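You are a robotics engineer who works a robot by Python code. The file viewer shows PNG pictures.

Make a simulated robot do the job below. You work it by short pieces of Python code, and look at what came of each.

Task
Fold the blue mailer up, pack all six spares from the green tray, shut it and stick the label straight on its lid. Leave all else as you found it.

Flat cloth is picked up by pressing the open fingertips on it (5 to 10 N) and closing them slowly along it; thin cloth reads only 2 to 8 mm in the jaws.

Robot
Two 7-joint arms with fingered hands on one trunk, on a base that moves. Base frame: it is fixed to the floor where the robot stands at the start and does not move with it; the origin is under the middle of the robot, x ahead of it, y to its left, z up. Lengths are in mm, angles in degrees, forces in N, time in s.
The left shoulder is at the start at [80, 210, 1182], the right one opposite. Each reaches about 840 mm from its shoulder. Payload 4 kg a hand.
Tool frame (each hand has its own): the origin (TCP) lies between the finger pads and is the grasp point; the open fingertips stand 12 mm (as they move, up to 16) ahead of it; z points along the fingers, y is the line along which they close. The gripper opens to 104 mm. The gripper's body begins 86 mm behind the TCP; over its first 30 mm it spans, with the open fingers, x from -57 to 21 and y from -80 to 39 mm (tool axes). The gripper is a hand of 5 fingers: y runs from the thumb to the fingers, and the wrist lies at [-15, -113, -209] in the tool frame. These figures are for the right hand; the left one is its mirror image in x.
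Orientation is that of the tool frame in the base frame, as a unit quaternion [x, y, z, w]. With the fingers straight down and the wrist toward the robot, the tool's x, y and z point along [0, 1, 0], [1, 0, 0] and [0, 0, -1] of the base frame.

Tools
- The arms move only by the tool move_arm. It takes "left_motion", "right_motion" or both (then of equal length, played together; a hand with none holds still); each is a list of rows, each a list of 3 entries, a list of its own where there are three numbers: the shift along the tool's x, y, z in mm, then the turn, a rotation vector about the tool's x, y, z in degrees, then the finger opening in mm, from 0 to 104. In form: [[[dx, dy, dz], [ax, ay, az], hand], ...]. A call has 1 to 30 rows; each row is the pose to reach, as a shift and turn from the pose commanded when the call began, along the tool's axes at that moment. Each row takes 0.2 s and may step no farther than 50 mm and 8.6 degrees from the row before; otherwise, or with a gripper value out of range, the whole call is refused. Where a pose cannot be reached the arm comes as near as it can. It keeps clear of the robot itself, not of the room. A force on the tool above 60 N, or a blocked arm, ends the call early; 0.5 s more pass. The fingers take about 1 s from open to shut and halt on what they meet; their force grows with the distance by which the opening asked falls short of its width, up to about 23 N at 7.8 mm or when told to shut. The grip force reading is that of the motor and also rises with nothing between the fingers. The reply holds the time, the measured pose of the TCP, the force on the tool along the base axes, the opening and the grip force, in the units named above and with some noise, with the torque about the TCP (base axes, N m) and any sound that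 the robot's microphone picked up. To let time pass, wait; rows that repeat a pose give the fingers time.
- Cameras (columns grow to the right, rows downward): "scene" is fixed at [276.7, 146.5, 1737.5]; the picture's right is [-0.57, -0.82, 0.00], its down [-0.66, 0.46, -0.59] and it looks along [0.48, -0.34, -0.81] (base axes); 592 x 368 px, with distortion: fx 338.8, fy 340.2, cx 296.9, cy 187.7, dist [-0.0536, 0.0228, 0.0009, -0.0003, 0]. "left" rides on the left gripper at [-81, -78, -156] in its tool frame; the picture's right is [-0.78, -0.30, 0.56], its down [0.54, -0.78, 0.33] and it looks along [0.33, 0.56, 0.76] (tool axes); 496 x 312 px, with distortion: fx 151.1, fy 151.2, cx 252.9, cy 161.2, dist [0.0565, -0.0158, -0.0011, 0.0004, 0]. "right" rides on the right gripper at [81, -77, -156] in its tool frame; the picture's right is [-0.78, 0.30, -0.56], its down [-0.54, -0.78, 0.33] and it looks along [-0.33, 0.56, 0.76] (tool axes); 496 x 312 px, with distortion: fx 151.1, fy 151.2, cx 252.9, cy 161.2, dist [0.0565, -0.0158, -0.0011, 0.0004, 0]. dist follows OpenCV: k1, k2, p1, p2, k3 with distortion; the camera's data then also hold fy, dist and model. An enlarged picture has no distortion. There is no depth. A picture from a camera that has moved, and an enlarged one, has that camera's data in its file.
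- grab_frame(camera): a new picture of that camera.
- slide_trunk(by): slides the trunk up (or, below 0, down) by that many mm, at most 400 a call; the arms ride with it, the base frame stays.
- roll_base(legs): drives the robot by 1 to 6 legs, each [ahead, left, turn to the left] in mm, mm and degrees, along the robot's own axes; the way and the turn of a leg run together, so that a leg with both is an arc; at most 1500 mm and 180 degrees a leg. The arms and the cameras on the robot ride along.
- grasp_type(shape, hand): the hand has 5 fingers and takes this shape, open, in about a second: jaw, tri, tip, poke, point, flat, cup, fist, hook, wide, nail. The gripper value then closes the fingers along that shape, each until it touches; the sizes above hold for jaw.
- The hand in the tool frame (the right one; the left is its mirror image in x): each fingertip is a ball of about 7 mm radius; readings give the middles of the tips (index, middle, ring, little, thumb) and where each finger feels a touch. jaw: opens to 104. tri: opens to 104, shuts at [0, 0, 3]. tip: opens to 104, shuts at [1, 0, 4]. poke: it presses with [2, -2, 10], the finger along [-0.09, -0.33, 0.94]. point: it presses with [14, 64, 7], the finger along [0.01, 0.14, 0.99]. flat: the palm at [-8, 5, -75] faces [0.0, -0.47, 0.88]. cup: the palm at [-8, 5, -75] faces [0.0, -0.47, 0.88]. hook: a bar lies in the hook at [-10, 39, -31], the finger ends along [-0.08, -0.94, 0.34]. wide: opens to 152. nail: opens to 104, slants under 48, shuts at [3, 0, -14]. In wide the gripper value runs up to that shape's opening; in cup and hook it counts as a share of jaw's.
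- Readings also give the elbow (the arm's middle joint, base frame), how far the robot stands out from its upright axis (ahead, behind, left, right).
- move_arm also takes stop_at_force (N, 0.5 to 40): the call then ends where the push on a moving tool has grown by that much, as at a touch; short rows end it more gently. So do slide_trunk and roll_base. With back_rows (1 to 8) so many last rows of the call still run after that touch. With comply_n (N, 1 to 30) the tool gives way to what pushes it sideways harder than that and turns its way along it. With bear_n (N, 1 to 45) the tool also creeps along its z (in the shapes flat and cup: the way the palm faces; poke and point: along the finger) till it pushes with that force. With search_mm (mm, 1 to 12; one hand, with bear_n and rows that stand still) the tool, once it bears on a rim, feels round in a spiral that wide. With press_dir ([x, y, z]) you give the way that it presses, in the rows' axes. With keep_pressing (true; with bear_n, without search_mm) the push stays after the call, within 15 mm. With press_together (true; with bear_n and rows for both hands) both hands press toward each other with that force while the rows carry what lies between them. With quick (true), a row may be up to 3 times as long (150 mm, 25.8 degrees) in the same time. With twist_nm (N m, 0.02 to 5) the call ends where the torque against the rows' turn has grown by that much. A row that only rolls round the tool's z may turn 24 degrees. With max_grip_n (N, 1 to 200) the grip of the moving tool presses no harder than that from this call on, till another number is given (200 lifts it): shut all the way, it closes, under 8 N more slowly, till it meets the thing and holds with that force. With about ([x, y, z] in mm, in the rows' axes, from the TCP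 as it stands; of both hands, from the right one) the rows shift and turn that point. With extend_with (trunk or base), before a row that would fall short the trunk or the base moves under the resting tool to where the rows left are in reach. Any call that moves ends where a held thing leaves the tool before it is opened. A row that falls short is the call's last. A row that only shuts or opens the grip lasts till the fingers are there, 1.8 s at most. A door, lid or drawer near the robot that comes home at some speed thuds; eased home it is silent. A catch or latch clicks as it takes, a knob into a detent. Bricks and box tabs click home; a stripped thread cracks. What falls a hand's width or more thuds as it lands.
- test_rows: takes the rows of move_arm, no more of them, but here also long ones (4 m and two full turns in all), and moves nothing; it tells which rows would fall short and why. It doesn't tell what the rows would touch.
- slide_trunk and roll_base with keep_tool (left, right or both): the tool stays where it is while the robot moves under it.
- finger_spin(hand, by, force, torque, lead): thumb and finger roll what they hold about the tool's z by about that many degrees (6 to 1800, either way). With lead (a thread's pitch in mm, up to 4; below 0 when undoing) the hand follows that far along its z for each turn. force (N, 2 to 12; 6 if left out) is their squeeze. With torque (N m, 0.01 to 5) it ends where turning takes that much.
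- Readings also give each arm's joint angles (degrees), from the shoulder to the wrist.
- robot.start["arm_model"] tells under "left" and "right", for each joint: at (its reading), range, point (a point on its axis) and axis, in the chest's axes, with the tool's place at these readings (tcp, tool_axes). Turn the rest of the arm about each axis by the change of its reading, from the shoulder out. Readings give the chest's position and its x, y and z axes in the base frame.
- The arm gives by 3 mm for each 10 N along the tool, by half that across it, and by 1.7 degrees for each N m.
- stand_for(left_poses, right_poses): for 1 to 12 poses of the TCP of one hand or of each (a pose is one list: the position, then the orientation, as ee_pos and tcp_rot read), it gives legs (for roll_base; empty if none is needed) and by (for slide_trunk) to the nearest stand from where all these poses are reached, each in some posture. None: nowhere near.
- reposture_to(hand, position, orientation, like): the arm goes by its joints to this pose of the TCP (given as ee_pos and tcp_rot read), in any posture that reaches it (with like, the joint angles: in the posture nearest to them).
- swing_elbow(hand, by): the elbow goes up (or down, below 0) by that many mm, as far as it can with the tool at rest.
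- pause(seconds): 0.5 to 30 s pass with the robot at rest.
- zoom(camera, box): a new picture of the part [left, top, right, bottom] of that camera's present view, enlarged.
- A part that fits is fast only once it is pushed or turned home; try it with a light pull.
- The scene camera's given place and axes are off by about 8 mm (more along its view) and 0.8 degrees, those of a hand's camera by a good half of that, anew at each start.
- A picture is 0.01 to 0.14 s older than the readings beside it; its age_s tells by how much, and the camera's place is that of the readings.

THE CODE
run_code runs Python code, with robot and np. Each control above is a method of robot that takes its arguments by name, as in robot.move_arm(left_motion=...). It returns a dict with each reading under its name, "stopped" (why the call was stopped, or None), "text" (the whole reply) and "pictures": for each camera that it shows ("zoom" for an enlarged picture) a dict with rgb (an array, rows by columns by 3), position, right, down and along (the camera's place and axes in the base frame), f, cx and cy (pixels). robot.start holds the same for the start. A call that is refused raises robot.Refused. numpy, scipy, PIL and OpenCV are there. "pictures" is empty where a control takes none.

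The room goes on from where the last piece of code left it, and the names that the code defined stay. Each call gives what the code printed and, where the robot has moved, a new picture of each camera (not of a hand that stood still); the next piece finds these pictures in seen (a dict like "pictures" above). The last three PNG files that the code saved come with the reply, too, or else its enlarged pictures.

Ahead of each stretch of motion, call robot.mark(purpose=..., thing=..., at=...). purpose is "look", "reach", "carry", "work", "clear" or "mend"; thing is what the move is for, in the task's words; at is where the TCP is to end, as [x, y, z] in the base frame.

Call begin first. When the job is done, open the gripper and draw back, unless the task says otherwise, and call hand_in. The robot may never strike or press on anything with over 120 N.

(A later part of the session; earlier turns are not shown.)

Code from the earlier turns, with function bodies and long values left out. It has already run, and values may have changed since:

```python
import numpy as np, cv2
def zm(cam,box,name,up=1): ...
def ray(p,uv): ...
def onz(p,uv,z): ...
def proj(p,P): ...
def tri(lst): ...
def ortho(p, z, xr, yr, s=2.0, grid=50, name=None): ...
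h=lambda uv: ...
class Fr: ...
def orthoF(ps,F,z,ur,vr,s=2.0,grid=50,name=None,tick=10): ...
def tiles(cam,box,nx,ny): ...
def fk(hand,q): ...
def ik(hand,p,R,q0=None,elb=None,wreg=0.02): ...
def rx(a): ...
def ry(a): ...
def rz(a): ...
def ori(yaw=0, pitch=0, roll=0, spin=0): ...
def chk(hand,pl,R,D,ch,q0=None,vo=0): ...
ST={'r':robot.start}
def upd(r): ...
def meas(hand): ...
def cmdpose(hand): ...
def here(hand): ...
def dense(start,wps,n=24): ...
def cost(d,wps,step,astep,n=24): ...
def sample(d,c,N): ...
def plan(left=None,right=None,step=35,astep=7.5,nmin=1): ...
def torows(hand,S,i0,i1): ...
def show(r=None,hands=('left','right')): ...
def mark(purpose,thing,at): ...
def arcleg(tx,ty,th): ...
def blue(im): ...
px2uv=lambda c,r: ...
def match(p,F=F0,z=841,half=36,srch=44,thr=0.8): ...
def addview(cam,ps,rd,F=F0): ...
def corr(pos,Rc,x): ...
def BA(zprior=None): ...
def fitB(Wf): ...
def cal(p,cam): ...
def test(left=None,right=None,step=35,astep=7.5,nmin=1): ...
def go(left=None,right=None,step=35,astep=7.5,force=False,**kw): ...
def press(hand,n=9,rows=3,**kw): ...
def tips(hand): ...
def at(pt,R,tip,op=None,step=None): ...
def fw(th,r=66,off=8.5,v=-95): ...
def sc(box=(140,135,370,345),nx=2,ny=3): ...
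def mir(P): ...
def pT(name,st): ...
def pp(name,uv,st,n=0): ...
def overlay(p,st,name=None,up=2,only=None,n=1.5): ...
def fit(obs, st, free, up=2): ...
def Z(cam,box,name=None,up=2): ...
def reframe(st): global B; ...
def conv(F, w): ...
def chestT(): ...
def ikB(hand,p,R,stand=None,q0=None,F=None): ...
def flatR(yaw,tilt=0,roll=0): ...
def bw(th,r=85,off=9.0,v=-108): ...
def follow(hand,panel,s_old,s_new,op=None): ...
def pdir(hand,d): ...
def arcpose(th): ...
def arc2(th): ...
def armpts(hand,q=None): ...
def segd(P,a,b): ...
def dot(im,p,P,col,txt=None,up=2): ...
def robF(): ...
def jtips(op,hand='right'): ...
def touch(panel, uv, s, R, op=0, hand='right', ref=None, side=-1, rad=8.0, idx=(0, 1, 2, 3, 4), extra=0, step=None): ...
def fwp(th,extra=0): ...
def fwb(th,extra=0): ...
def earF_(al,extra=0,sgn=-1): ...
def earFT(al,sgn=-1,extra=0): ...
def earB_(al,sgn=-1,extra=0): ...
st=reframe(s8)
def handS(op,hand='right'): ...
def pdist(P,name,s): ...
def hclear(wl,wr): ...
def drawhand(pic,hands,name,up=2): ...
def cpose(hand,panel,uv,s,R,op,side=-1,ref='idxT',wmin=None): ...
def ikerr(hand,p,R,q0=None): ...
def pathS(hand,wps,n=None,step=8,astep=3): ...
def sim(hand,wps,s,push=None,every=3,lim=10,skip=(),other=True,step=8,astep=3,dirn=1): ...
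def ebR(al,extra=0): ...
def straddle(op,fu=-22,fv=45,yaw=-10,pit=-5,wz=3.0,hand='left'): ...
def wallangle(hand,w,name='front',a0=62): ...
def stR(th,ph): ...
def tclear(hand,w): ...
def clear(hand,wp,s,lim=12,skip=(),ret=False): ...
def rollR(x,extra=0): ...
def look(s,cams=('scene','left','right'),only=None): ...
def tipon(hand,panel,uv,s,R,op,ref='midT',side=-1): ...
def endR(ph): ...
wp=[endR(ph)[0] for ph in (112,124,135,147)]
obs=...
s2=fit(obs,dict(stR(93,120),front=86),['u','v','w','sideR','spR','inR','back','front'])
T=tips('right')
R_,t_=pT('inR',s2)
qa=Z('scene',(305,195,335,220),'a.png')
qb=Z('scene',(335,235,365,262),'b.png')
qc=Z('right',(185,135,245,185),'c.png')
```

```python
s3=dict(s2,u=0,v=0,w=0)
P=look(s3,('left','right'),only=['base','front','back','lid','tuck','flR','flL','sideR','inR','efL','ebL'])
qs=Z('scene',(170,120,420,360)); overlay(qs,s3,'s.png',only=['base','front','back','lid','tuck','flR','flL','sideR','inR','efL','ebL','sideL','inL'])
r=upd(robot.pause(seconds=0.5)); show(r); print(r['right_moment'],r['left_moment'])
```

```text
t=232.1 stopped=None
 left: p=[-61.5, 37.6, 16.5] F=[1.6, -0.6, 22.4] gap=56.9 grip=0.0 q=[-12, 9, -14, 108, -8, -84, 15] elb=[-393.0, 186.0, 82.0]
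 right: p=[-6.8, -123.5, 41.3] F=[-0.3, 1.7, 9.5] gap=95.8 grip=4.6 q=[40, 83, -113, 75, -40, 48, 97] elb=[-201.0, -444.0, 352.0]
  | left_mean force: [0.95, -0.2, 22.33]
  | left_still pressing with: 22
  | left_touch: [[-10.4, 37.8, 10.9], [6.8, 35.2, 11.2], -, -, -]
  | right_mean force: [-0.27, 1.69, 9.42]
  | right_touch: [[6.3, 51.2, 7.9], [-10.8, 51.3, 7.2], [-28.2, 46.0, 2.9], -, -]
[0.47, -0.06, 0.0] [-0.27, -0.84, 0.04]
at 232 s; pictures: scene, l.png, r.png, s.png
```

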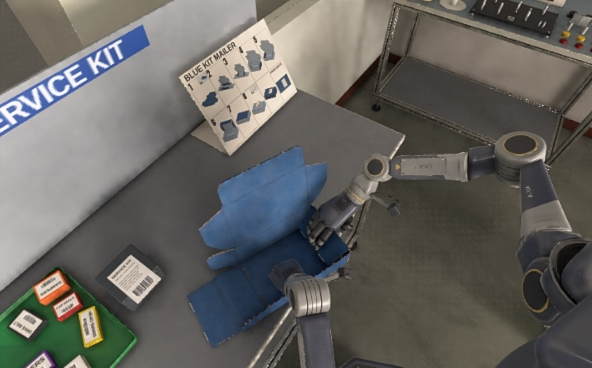

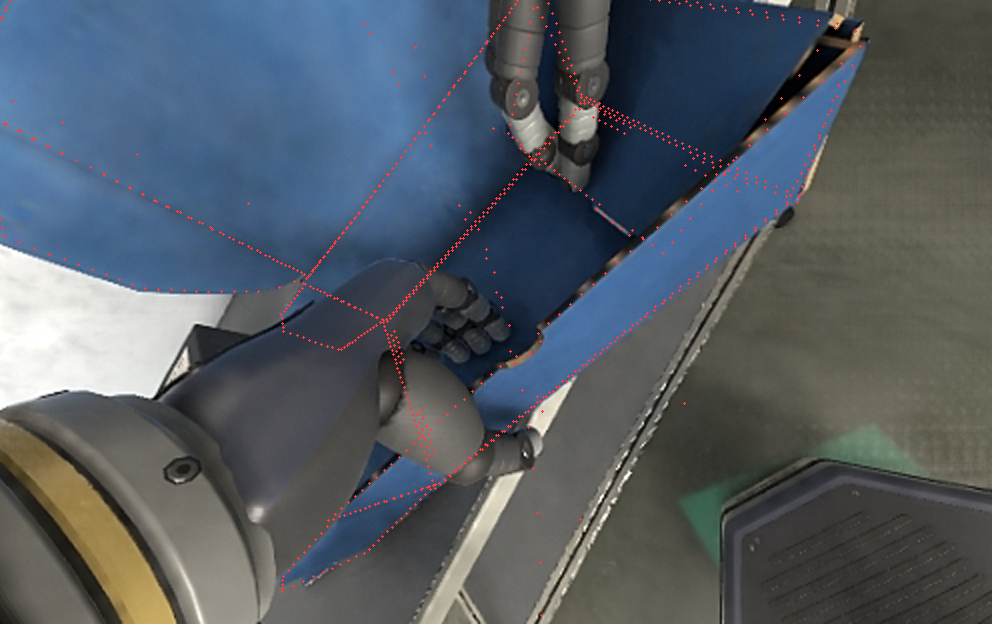

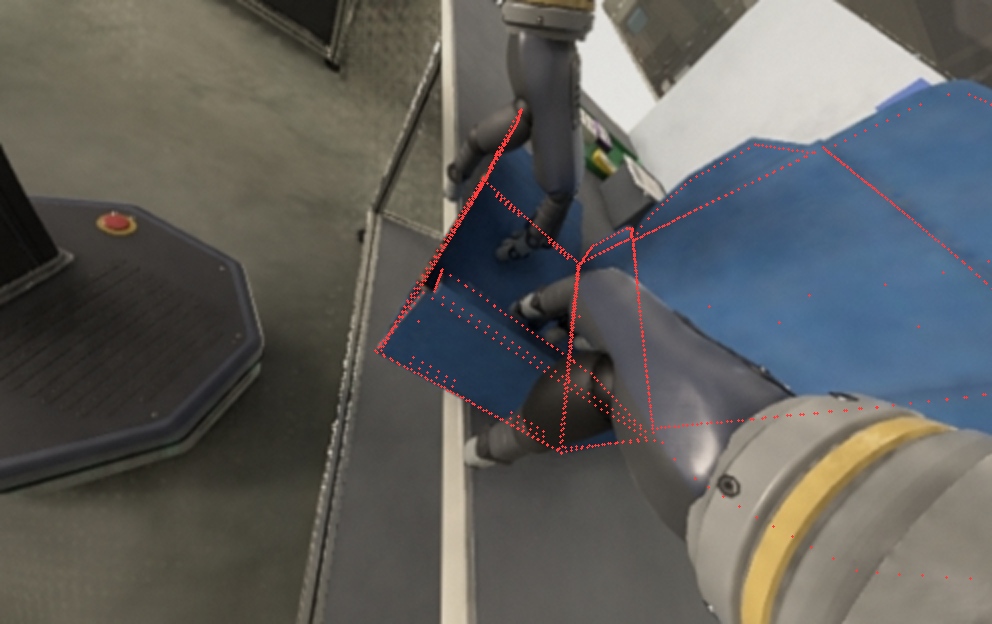

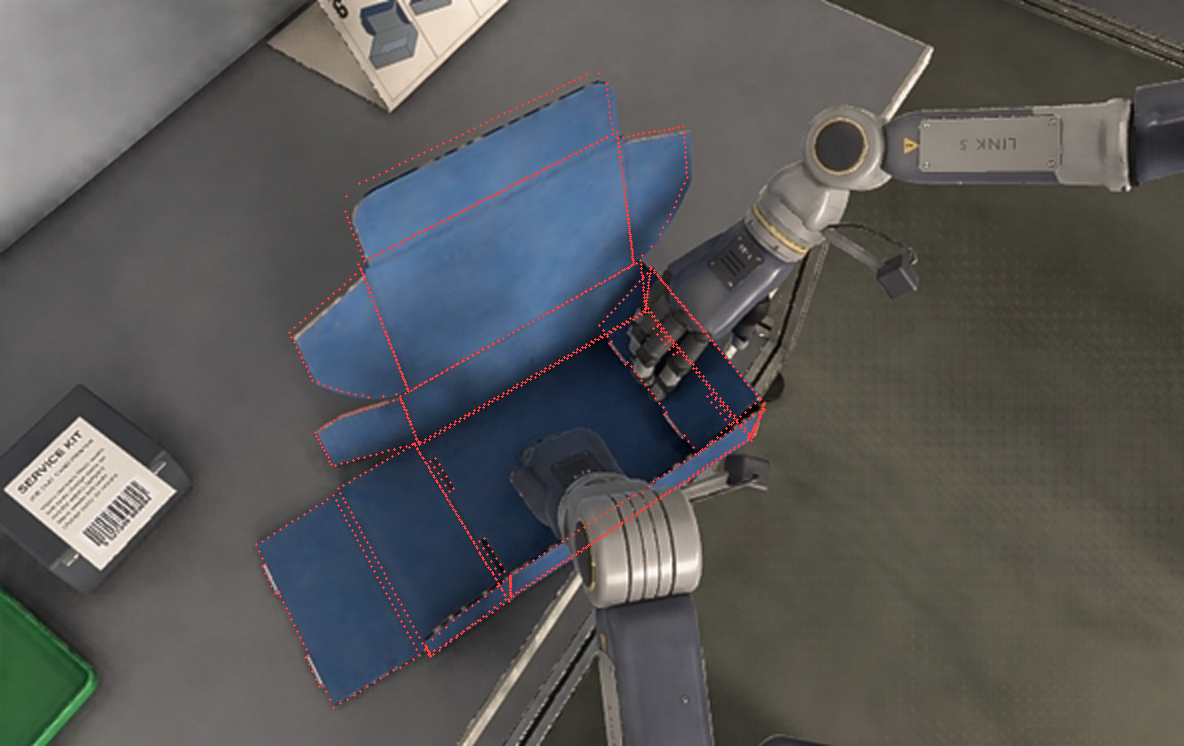

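```python
def shots(tag=''):
    global qa,qb,qc
    qa=Z('left',(255,0,455,125),'a.png'); qb=Z('left',(395,0,445,40),'b.png'); qc=Z('scene',(290,185,375,275),'c.png')
p,R,op=here('right')
mark('work','blue mailer: right inner wall',p+[0,-8,-2])
r=go(right=[(p+[0,-8,-2],R,op)],step=2.7,hold=2)
print(tips('right'),r['right_moment'])
shots()
```

```text
t=234.2 stopped=None
 left: p=[-63.2, 38.3, 16.4] F=[0.8, -0.8, 22.1] gap=60.3 grip=0.0 q=[-12, 9, -14, 108, -8, -84, 15] elb=[-395.0, 185.0, 83.0]
 right: p=[-6.7, -126.7, 41.3] F=[0.6, 5.1, 7.8] gap=96.7 grip=4.9 q=[41, 83, -113, 75, -40, 48, 96] elb=[-206.0, -443.0, 356.0]
  | left_mean force: [0.52, -0.02, 22.15]
  | left_still pressing with: 22
  | left_touch: [[-10.4, 38.7, 10.5], [7.6, 36.7, 12.1], -, -, [-1.1, -30.9, -57.6]]
  | right_mean force: [1.05, 4.97, 9.0]
  | right_touch: [[6.1, 52.0, 6.6], [-11.3, 51.7, 6.8], [-28.1, 49.1, 2.8], -, -]
  | right joints allow a turn about the tool's z of: [50.0, -350.0]
[[ -12.1  -70.2   45.3]
 [   4.4  -70.2   46.7]
 [  20.9  -74.4   48.8]
 [  35.8  -79.4   64.3]
 [  -6.7 -171.9   30. ]] [0.44, -0.09, -0.01]
at 235 s; pictures: scene, right, a.png, b.png, c.png
```

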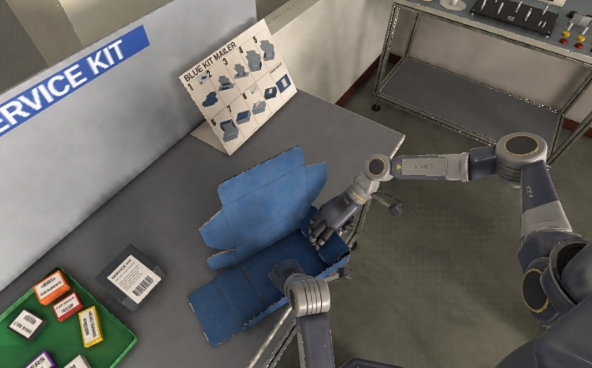

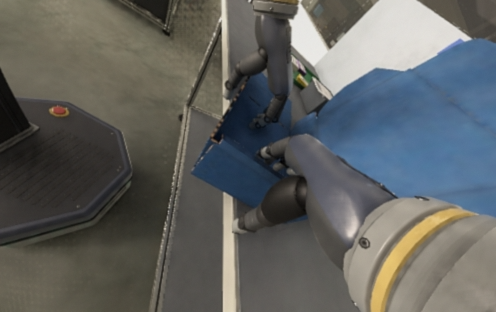

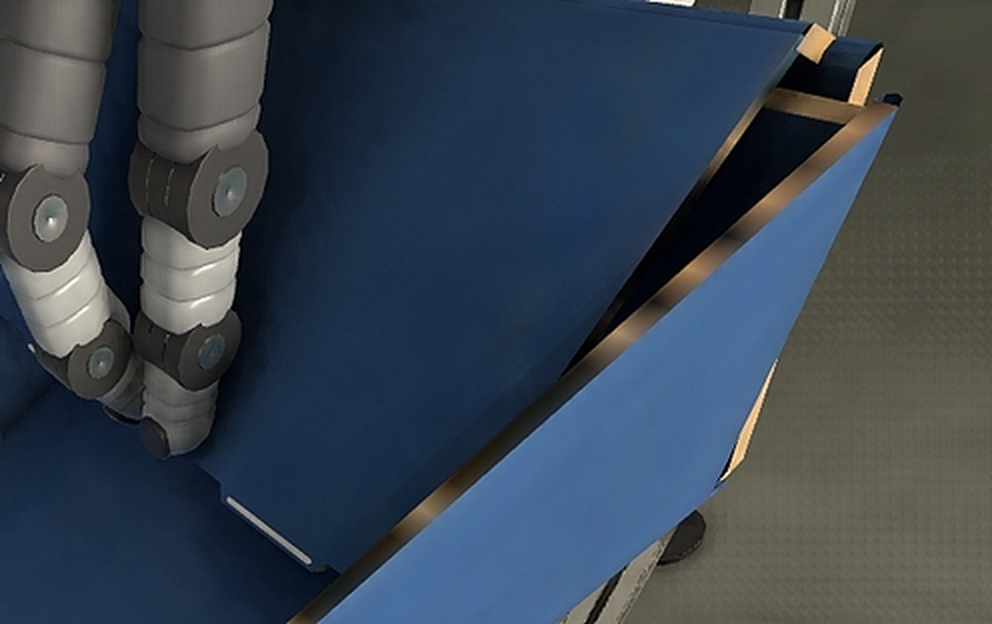

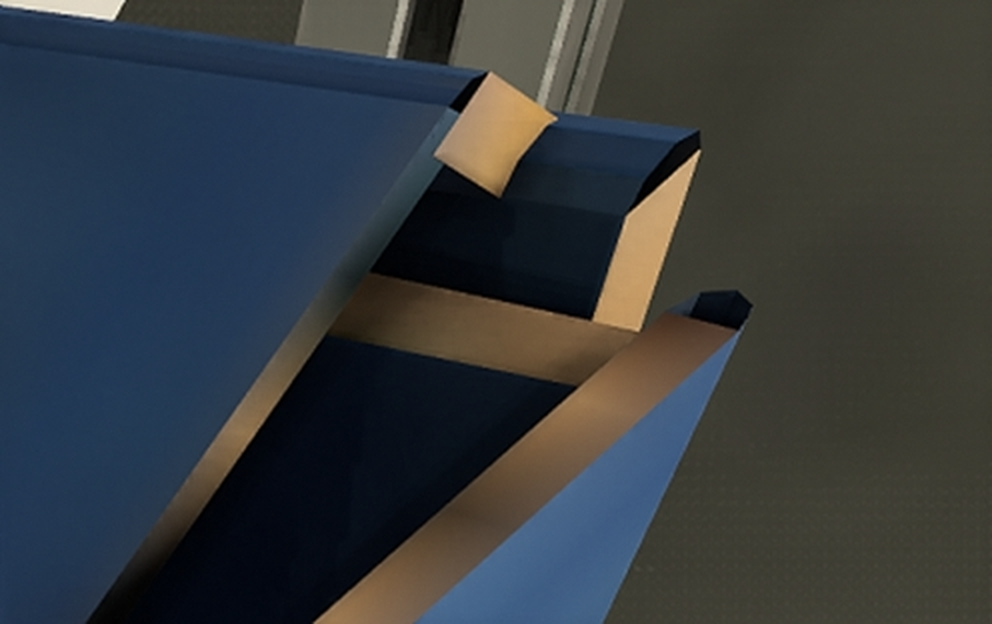

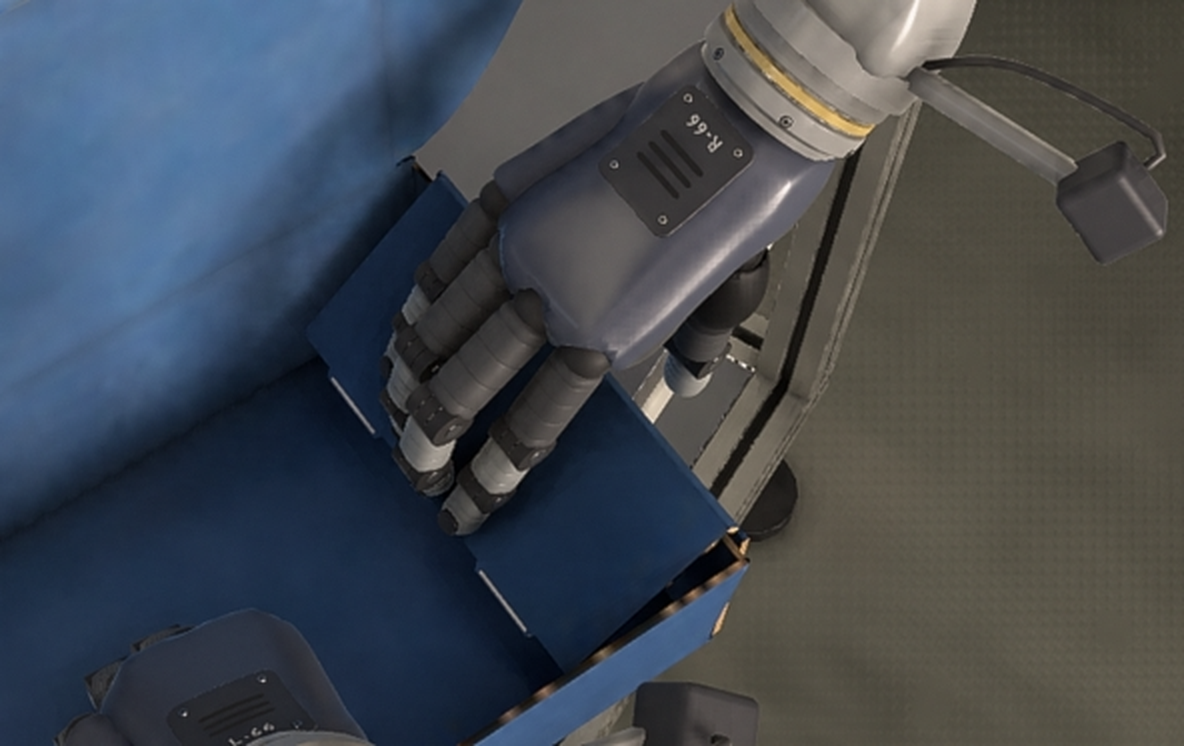

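```python
def tf(F,T,u=-8,sgn=-1):
    # fingertip (middle) and thumb tip centres as (distance outward from the centre line, w); sgn -1: right side
    hand='right' if sgn<0 else 'left'
    d=np.array([T[0]-F[0],F[1]-T[1]],float); op=max(0,np.linalg.norm(d)-15); t=jtips(op,hand); e=t[1]-t[4]
    pit=np.degrees(np.arctan2(d[1],d[0])+np.arctan2(e[2],e[1])); R=ori(-sgn*90,pit)
    p=np.array([0,sgn*T[0],T[1]])-R@t[4]; p[0]=u
    return (p,R,float(op))
K=[tf((68,52),(170,36)),tf((63,63),(158,47)),tf((62,76),(138,58)),tf((81,80),(137.5,61))]
for w in K: print(w[0].round(1),round(w[2]),np.degrees(np.arcsin(w[1][2,1])).round(1))
mark('mend','blue mailer: right inner wall',K[-1][0])
r=go(right=K,step=6,astep=3,hold=1)
print(tips('right'),r['right_moment'])
shots()
```

```text
[  -8.  -119.    47.1] 88 9.9
[  -8.  -110.6   58.1] 81 10.6
[  -8.  -100.3   70.2] 63 14.5
[  -8.  -109.9   73.8] 45 20.0
t=238.3 stopped=None
 left: p=[-62.1, 37.8, 17.8] F=[0.7, 1.2, 21.9] gap=57.0 grip=0.3 q=[-12, 9, -14, 108, -8, -84, 15] elb=[-395.0, 185.0, 83.0]
 right: p=[-10.7, -115.4, 70.4] F=[0.5, -1.0, -1.5] gap=86.5 grip=12.5 q=[45, 79, -108, 74, -35, 53, 90] elb=[-222.0, -457.0, 328.0]
  | left_still pressing with: 22
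  | left_touch: [[-8.4, 37.9, 11.2], [6.7, 34.3, 11.7], -, -, [-1.4, -30.7, -56.3]]
  | right_touch: [[7.3, 40.5, -10.4], -, -, -, [0.0, -36.3, 5.0]]
  | right joints allow a turn about the tool's z of: [60.0, -360.0]
[[ -16.1  -67.2   81.8]
 [   0.2  -68.8   81.7]
 [  16.6  -71.1   85.2]
 [  32.9  -73.9  100.6]
 [ -11.2 -153.3   51.1]] [0.02, -0.01, 0.03]
at 238 s; pictures: scene, right, a.png, b.png, c.png
```

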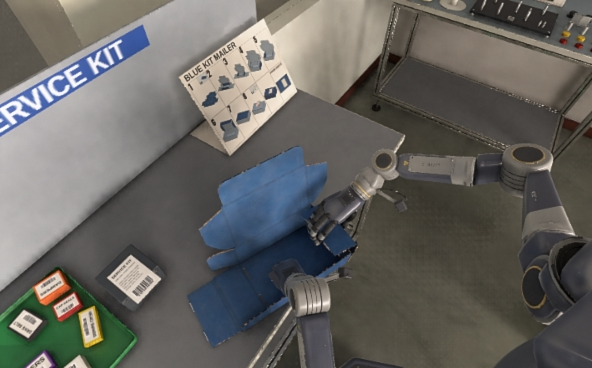

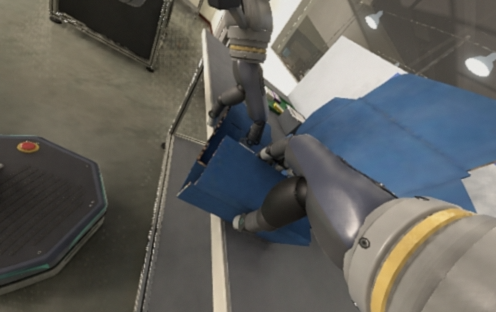

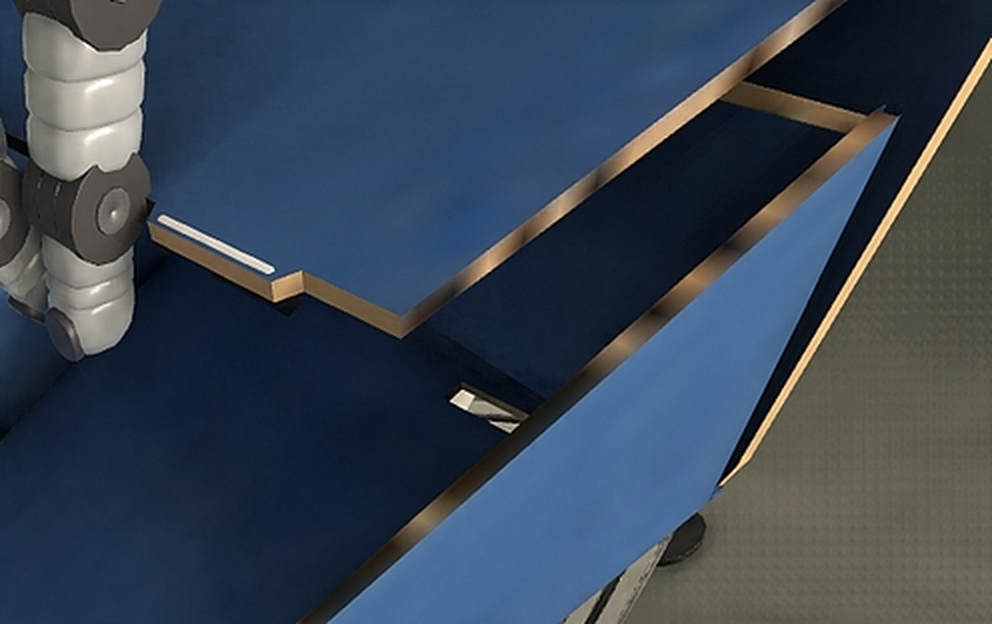

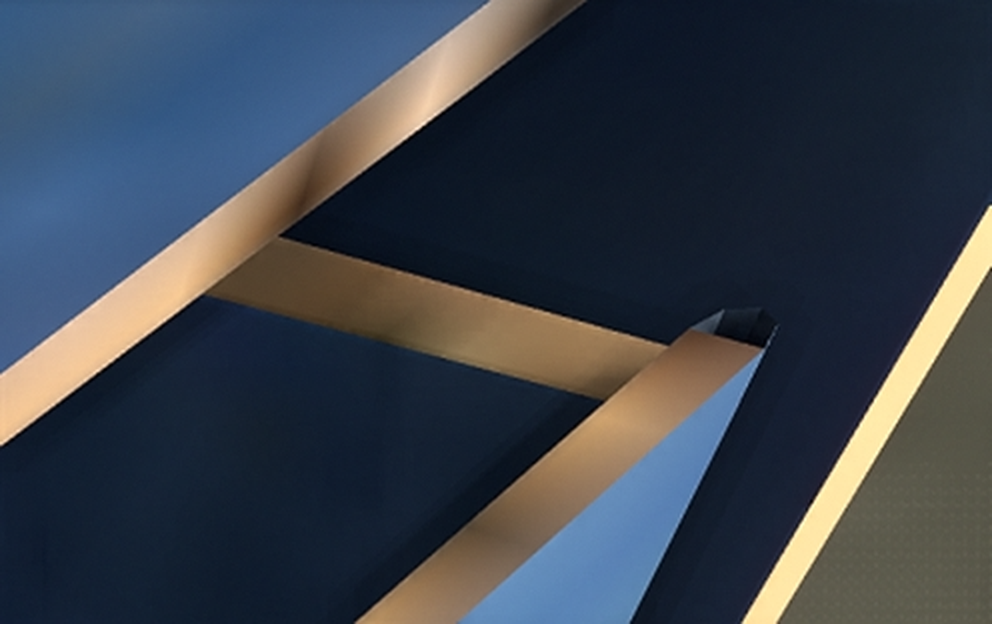

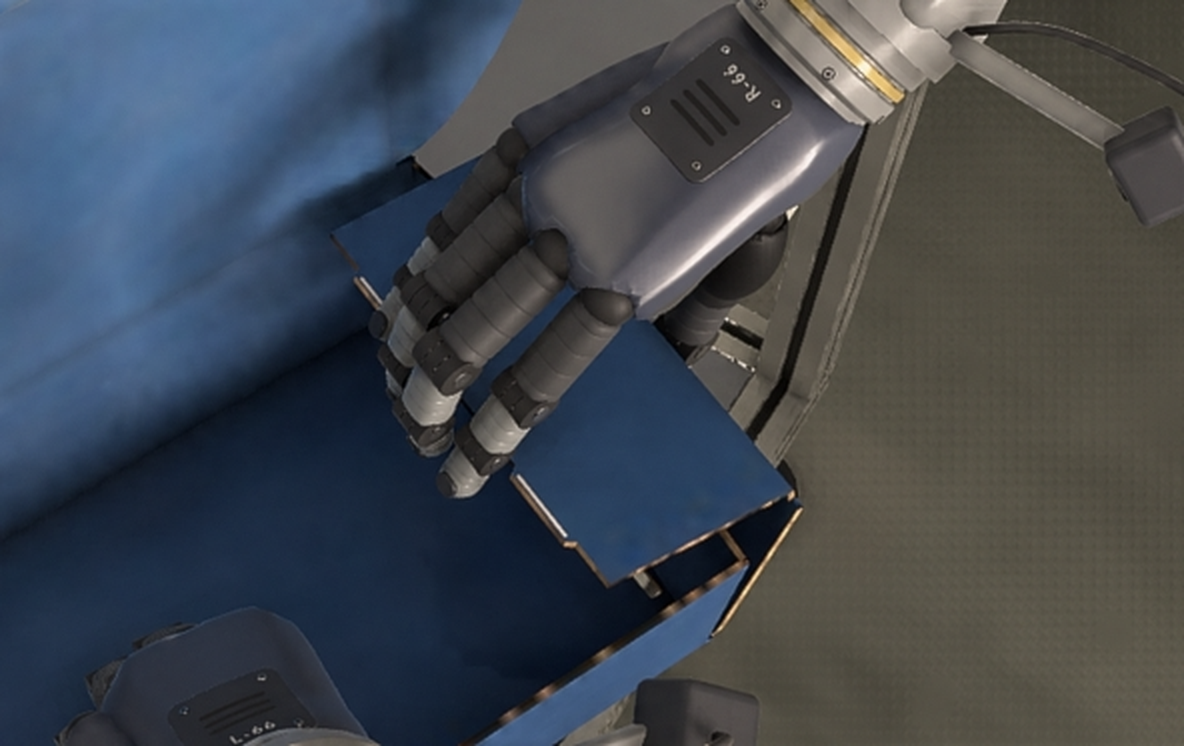

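```python
K=[tf((50,88),(147,54)),tf((32,112),(139,59)),tf((50,136),(138,61)),tf((84,116),(137.5,62))]
for w in K: print(w[0].round(1),round(w[2]),np.degrees(np.arcsin(w[1][2,1])).round(1),hclear(here('left'),w),clear('right',w,dict(st,sideR=90,spR=25,inR=40,efR=90,ebR=90,front=85),15))
mark('mend','blue mailer: right inner wall',K[-1][0])
r=go(right=K,step=8,astep=4,hold=1)
print(tips('right'),r['right_moment'])
qa=Z('left',(255,0,455,125),'a.png'); qb=Z('right',(150,100,330,250),'b.png'); qc=Z('scene',(290,185,375,275),'c.png')
```

```text
[ -8.  -99.1  74.1] 88 20.3 (60.4, 'idx0', 'idxT') {'efR': (12.7, 'thbT', [-127.0, -202.0], -1), 'sideR': (9.2, 'thbT', [-8.0, -181.0], -1), 'spR': (14.7, 'thb3', [-9.0, -204.0], -1), 'inR': (-8.1, 'lit2', [35.0, -281.0], 1)}
[ -8.  -86.4  88.4] 104 27.3 (49.8, 'idx0', 'idxT') {'efR': (4.7, 'thbT', [-132.0, -202.0], -1), 'sideR': (1.2, 'thbT', [-8.0, -186.0], -1), 'spR': (6.0, 'thb3', [-9.0, -204.0], -1), 'inR': (10.0, 'thb3', [-9.0, -210.0], -1)}
[ -8.  -95.6 101.1] 101 41.4 (73.6, 'pa10', 'idxT') {'efR': (3.7, 'thbT', [-134.0, -202.0], -1), 'sideR': (0.2, 'thbT', [-8.0, -188.0], -1), 'spR': (7.2, 'thb3', [-9.0, -204.0], -1), 'inR': (12.1, 'thb3', [-9.0, -210.0], 1)}
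[  -8.  -112.7   91.6] 61 46.5 (97.2, 'idx0', 'idxT') {'efR': (3.2, 'thbT', [-135.0, -202.0], -1), 'sideR': (-0.3, 'thbT', [-8.0, -189.0], -1), 'spR': (7.8, 'thbT', [-8.0, -204.0], -1), 'inR': (4.3, 'midT', [3.0, -262.0], -1)}
Traceback (most recent call last):
  File "code102", line 4, in <module>
    r=go(right=K,step=8,astep=4,hold=1)
  File "code15", line 11, in go
    ok,t=test(left,right,step,astep,kw.get('nmin',1))
         ~~~~^^^^^^^^^^^^^^^^^^^^^^^^^^^^^^^^^^^^^^^^
  File "code15", line 6, in test
    t=robot.test_rows(**a)['text']
      ~~~~~~~~~~~~~~~^^^^^
Refused: 104.1 is not a number from 0 to 104
at 238 s; pictures: none, as the robot has not moved
```

```python
K=[tf((50,88),(147,54)),tf((34,111),(139,59)),tf((51,135),(138,61)),tf((84,116),(137.5,62))]
K=[(p,R,min(o,104)) for p,R,o in K]
r=go(right=K,step=8,astep=4,hold=1)
print(tips('right'),r['right_moment'])
qa=Z('left',(255,0,455,125),'a.png'); qb=Z('right',(150,100,330,250),'b.png'); qc=Z('scene',(290,185,375,275),'c.png')
```

```text
t=241.2 stopped=None
 left: p=[-61.9, 38.4, 16.7] F=[0.4, 1.0, 22.7] gap=58.6 grip=0.0 q=[-12, 9, -14, 108, -8, -84, 15] elb=[-395.0, 185.0, 83.0]
 right: p=[-6.1, -112.7, 91.1] F=[0.1, -3.0, 0.0] gap=81.4 grip=8.9 q=[49, 62, -97, 62, -24, 71, 73] elb=[-258.0, -447.0, 244.0]
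  | left_still pressing with: 22
  | left_touch: [[-9.5, 39.2, 12.0], [6.8, 35.8, 12.5], -, -, [-1.3, -29.6, -57.1]]
  | right_touch: [[7.4, 35.3, -5.5], -, [-28.0, 34.7, -4.5], [-42.5, 37.9, -6.6], [-0.3, -54.0, 4.7]]
  | right joints allow a turn about the tool's z of: [110.0, -360.0]
[[ -12.   -83.8  115.7]
 [   4.4  -82.9  116.1]
 [  20.9  -86.1  118.1]
 [  35.6  -94.5  128.6]
 [  -5.8 -151.1   47.9]] [-0.16, -0.03, 0.03]
at 242 s; pictures: scene, right, a.png, b.png, c.png
```

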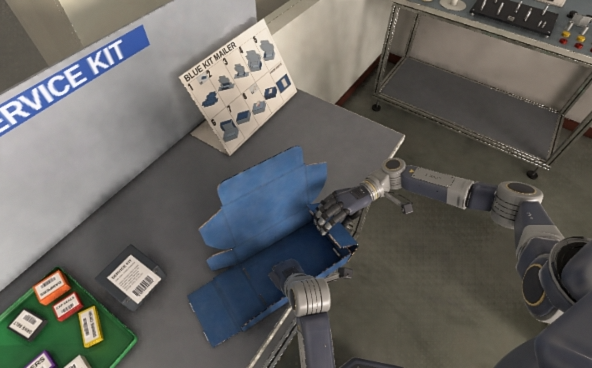

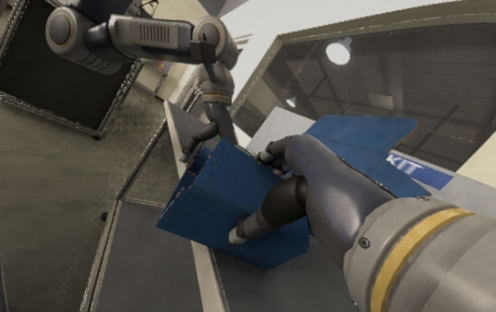

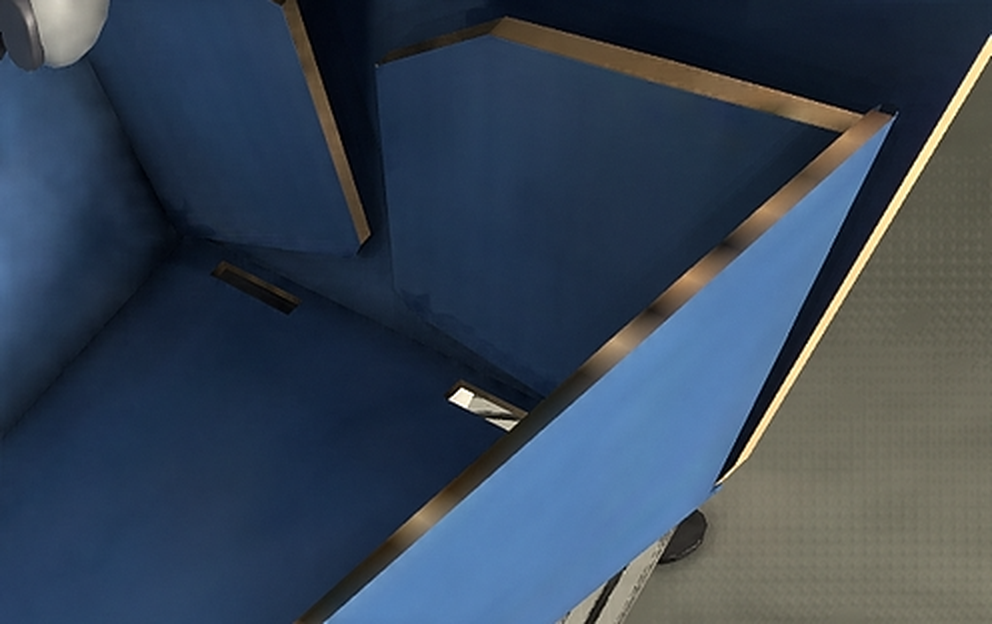

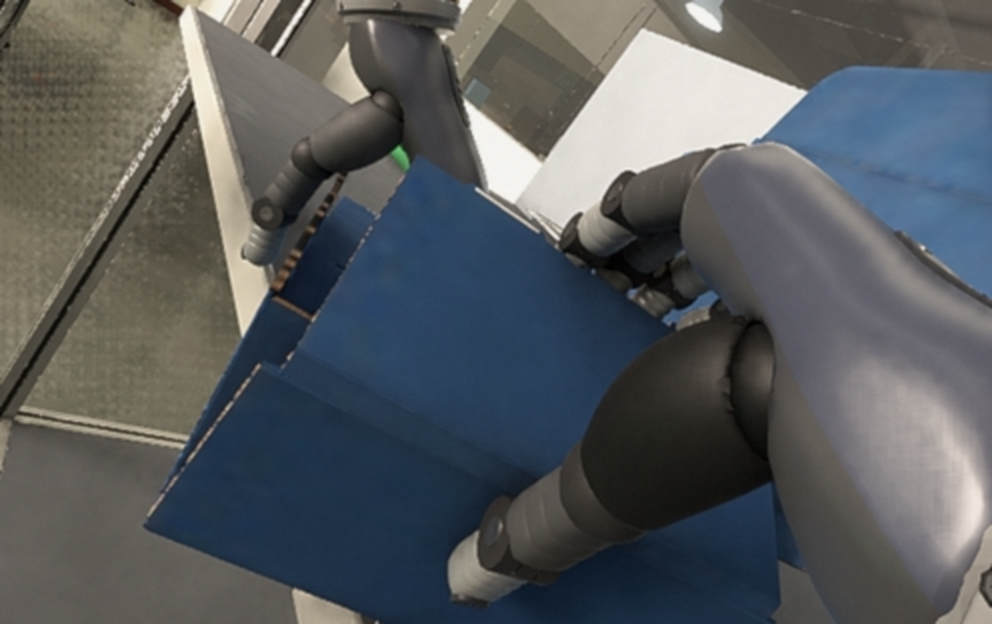

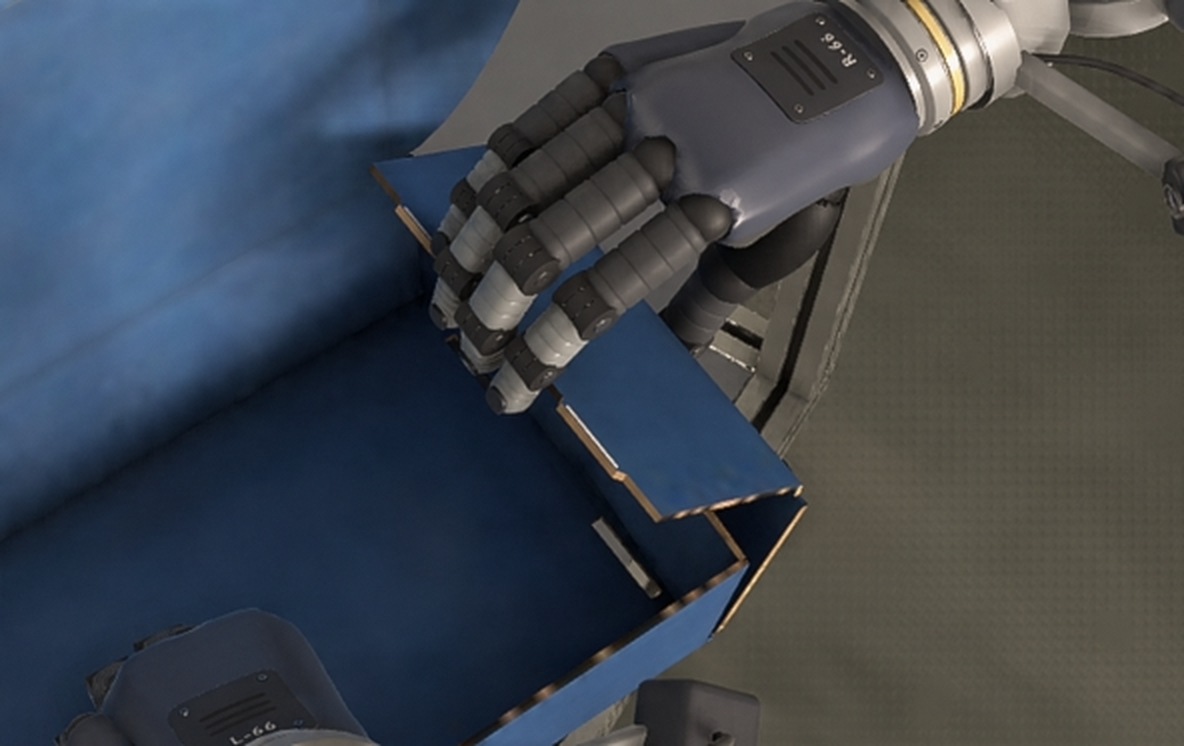

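```python
def fp(F,pit,op,u=-8,sgn=-1):
    hand='right' if sgn<0 else 'left'; R=ori(-sgn*90,pit); p=np.array([0,sgn*F[0],F[1]])-R@jtips(op,hand)[1]; p[0]=u
    return (p,R,op)
K=[fp((62,132),46,104),fp((72,160),46,104),fp((120,168),42,100),fp((175,158),38,90),fp((212,128),36,76)]
print(test(right=K)[1])
mark('mend','blue mailer: right inner wall',K[-1][0])
r=go(right=K,step=14,astep=4)
qa=Z('left',(255,0,455,125),'a.png'); qb=Z('right',(150,80,350,250),'b.png'); qc=Z('scene',(295,180,390,275),'c.png')
```

```text
7 rows: every row is in reach
t=246.8 stopped=None
 left: p=[-61.6, 38.4, 16.7] F=[0.5, -0.3, 21.6] gap=58.6 grip=0.0 q=[-12, 9, -13, 108, -7, -84, 15] elb=[-395.0, 185.0, 83.0]
 right: p=[-7.2, -250.7, 104.3] F=[0.4, -0.1, 0.6] gap=71.0 grip=0.1 q=[57, 72, -98, 54, -26, 85, 74] elb=[-281.0, -489.0, 288.0]
  | left_still pressing with: 22
  | left_touch: [[-9.5, 38.0, 12.1], [7.0, 34.6, 11.9], -, -, [-0.6, -30.7, -57.2]]
  | right joints allow a turn about the tool's z of: [90.0, -260.0]
at 247 s; pictures: scene, right, a.png, b.png, c.png
```

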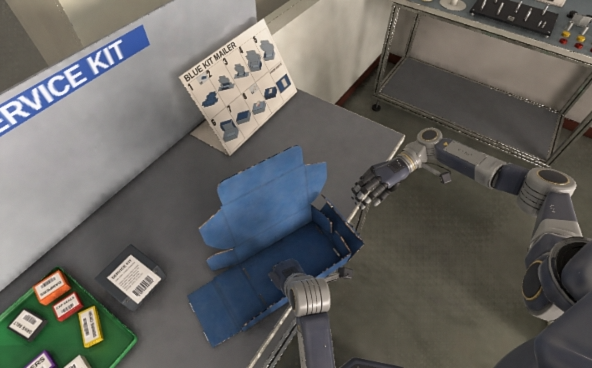

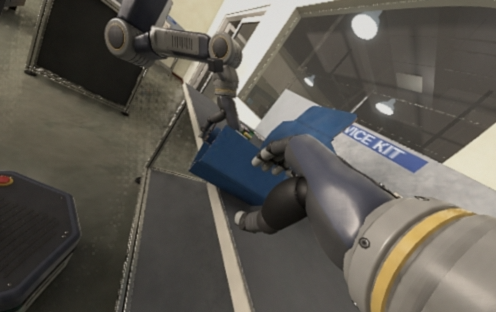

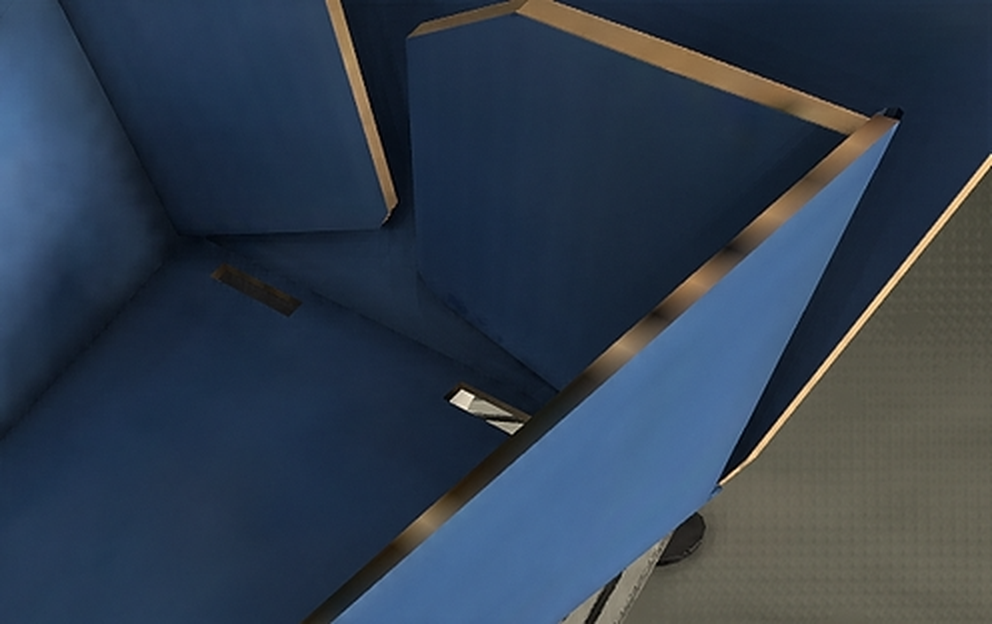

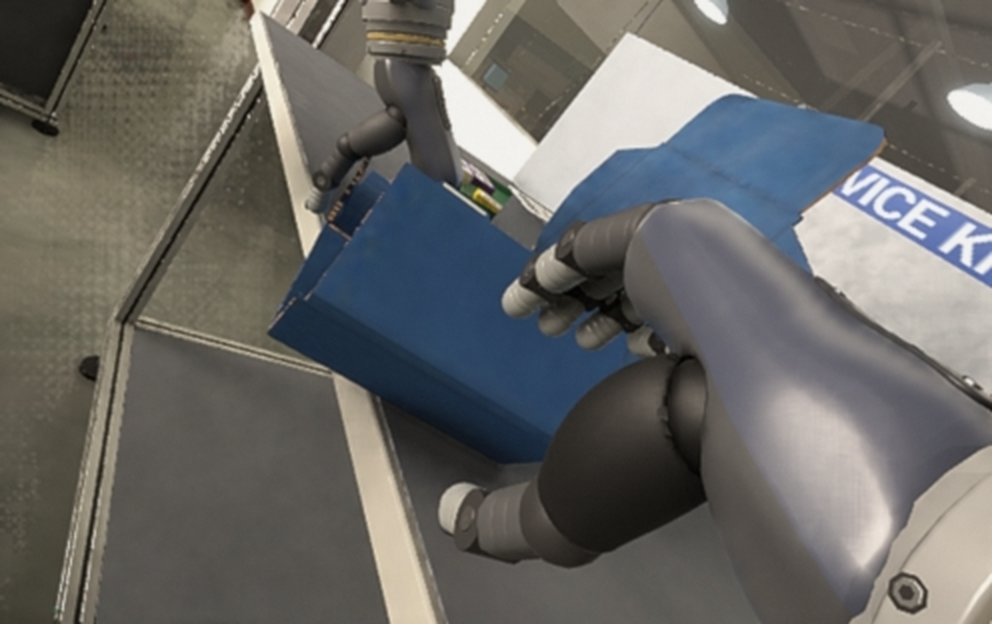

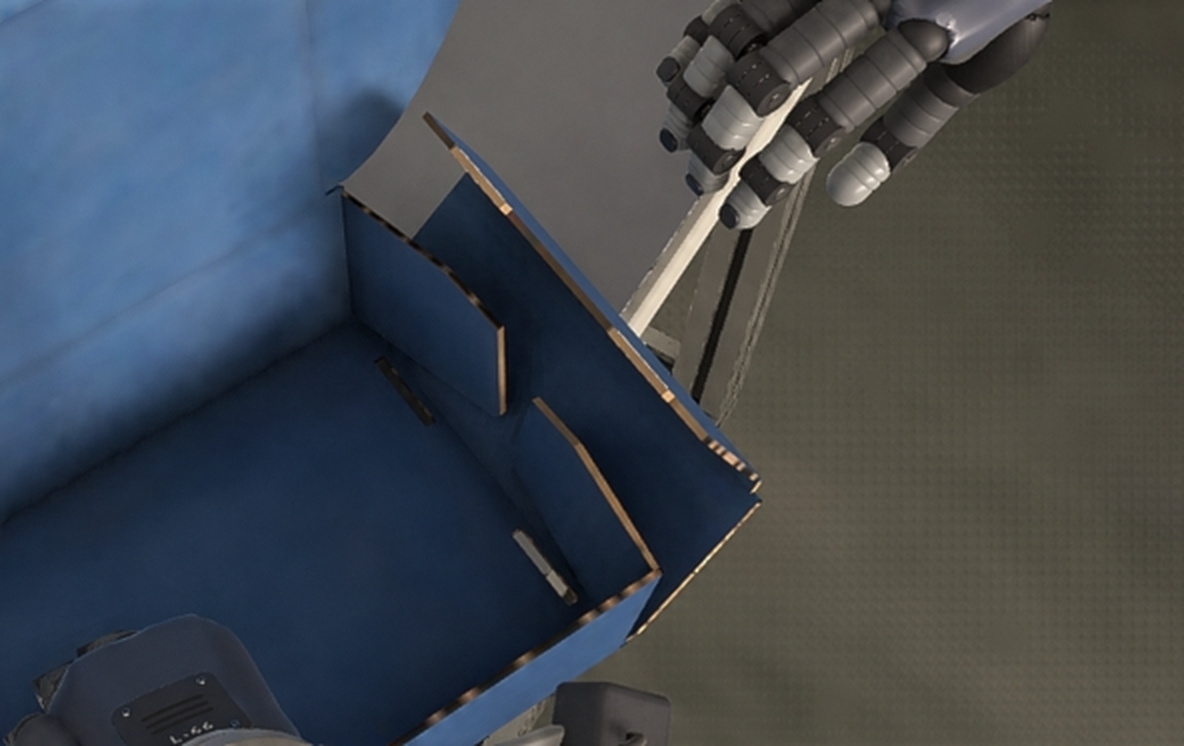

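```python
obs=[(qc,(428,114),'inR',(76,-282.7)),(qc,(458,148),'inR',(56,-285.5)),(qc,(508,208),'inR',(30,-285.5)),(qc,(617,328),'inR',(-30,-285.5)),(qc,(668,396),'inR',(-56,-285.5)),(qc,(710,440),'inR',(-76,-282.7)),
 (qc,(760,503),'sideR',(-82.7,-203.5)),(qb,(270,333),'sideR',(-82.7,-203.5)),(qb,(408,166),'inR',(-76,-282.7)),(qc,(342,190),'back',(156.4,-125)),(qa,(890,116),'front',(-156.4,-125)),(qc,(658,573),'front',(-156.4,-125)),
 (qc,(502,328),'ebR',(138.7,-202.5)),(qa,(394,205),'ebR',(87.5,-202.5)),(qc,(537,400),'efR',(-138.7,-202.5)),(qa,(411,35),'efR',(-138.7,-202.5)),(qc,(632,643),'sideR',(-82.7,-128.5))]
s2=fit(obs,dict(st,sideR=57,spR=25,inR=35,front=85,efR=78,ebR=78),['u','v','yaw','sideR','spR','inR','back','front','efR','ebR'])
overlay(qc,s2,'c.png')
qs=Z('scene',(170,120,420,360)); overlay(qs,dict(s2),'s.png')
```

```text
{'u': -0.8, 'v': -0.5, 'yaw': 0.0, 'sideR': 46.5, 'spR': 68.0, 'inR': -0.1, 'back': 79.5, 'front': 83.8, 'efR': 82.6, 'ebR': 78.2} res [ 0.2  1.3  1.5  1.3  1.9  0.7  1.2 16.3  2.9  0.4  0.2  0.8  0.5  1.4
  0.7  0.7  2.1]
at 247 s; pictures: c.png, s.png
```

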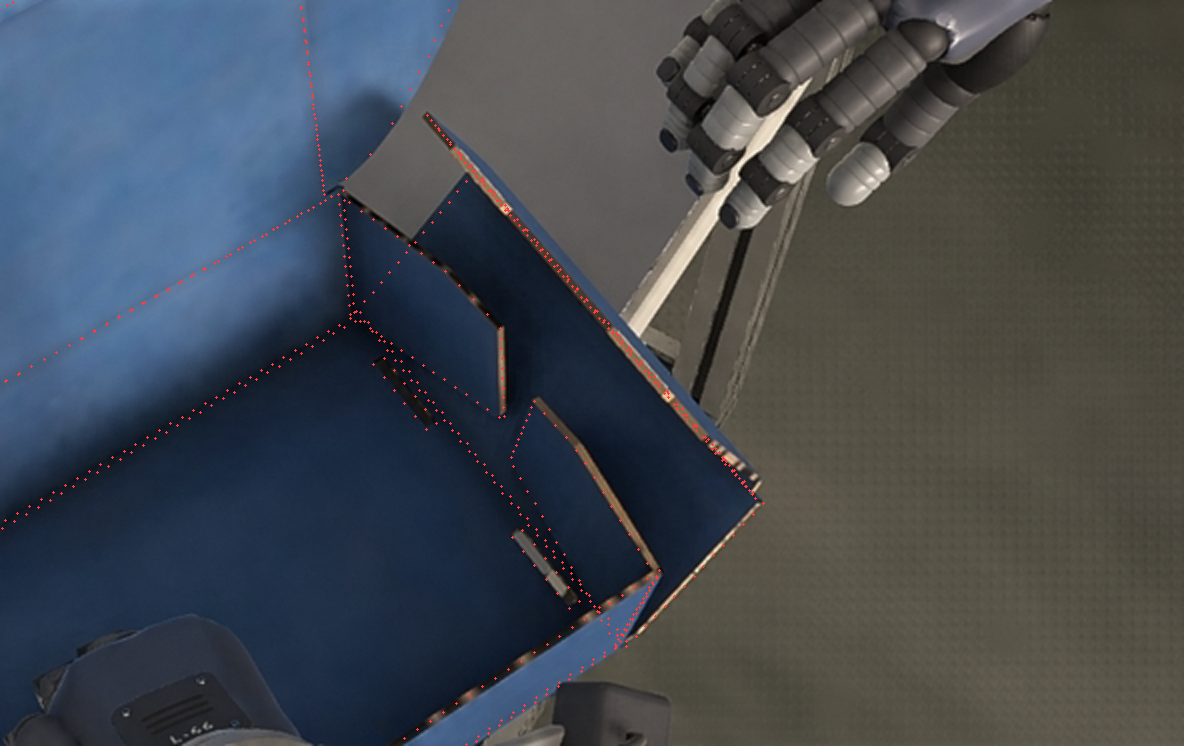

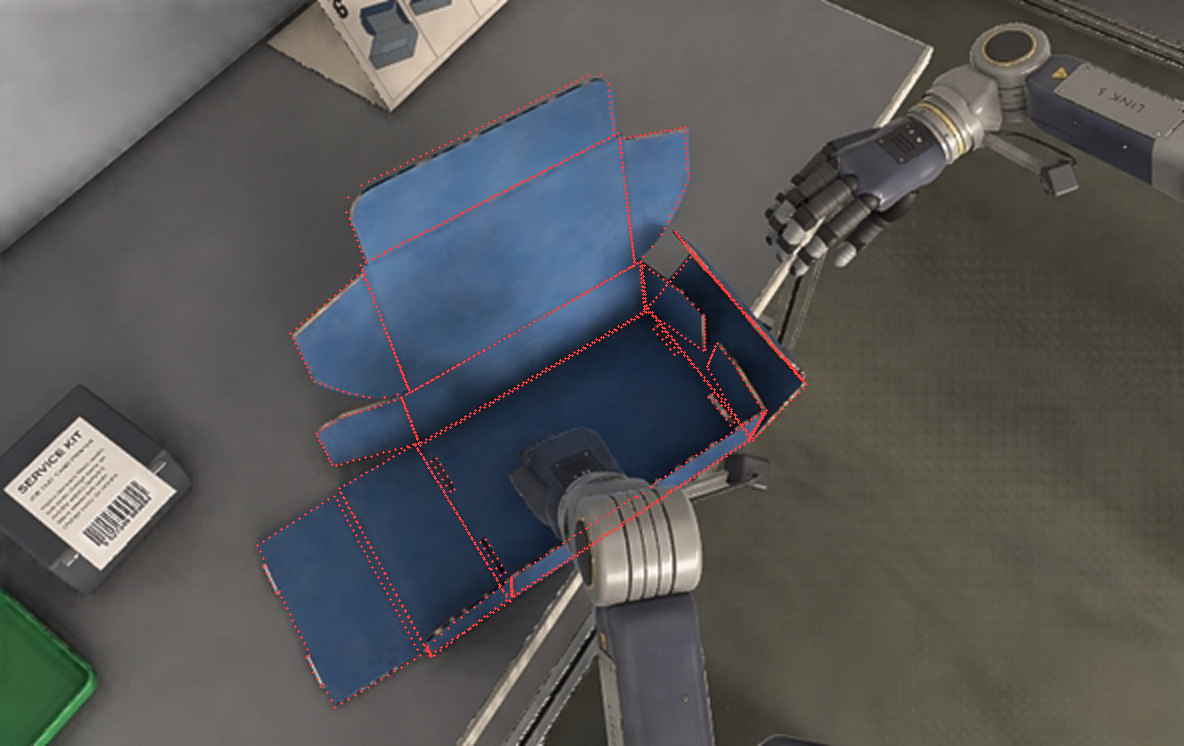

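```python
st.update(sideR=46.5,spR=30,inR=38,back=79.8,front=84,efR=82,ebR=78)
K=[fp((182,116),35,72),fp((166,110),34,70),fp((143,112),32,68),fp((120,108),30,66),fp((98,99),27,66),fp((79,86),24,66)]
mark('work','blue mailer: right inner wall',K[-1][0])
r=go(right=K,step=12,astep=4)
print(tips('right'),r['right_moment'])
shots()
```

```text
t=249.8 stopped=None
 left: p=[-61.7, 38.5, 16.6] F=[1.0, 0.8, 20.9] gap=58.1 grip=0.0 q=[-12, 9, -14, 108, -7, -84, 15] elb=[-395.0, 185.0, 83.0]
 right: p=[-9.9, -118.0, 73.0] F=[0.6, 0.1, 2.2] gap=68.0 grip=0.0 q=[47, 74, -104, 72, -35, 57, 87] elb=[-235.0, -461.0, 306.0]
  | left_still pressing with: 22
  | left_touch: [[-9.3, 39.1, 11.4], -, -, -, [-1.3, -29.3, -56.8]]
  | right_touch: [-, [-11.5, 40.0, 12.5], -, -, -]
  | right joints allow a turn about the tool's z of: [70.0, -360.0]
[[ -16.3  -80.2   84.7]
 [   1.4  -78.2   85.7]
 [  17.1  -79.7   90.2]
 [  33.   -83.7  101.6]
 [  -9.4 -154.4   52.8]] [0.08, -0.01, -0.04]
at 250 s; pictures: scene, right, a.png, b.png, c.png
```

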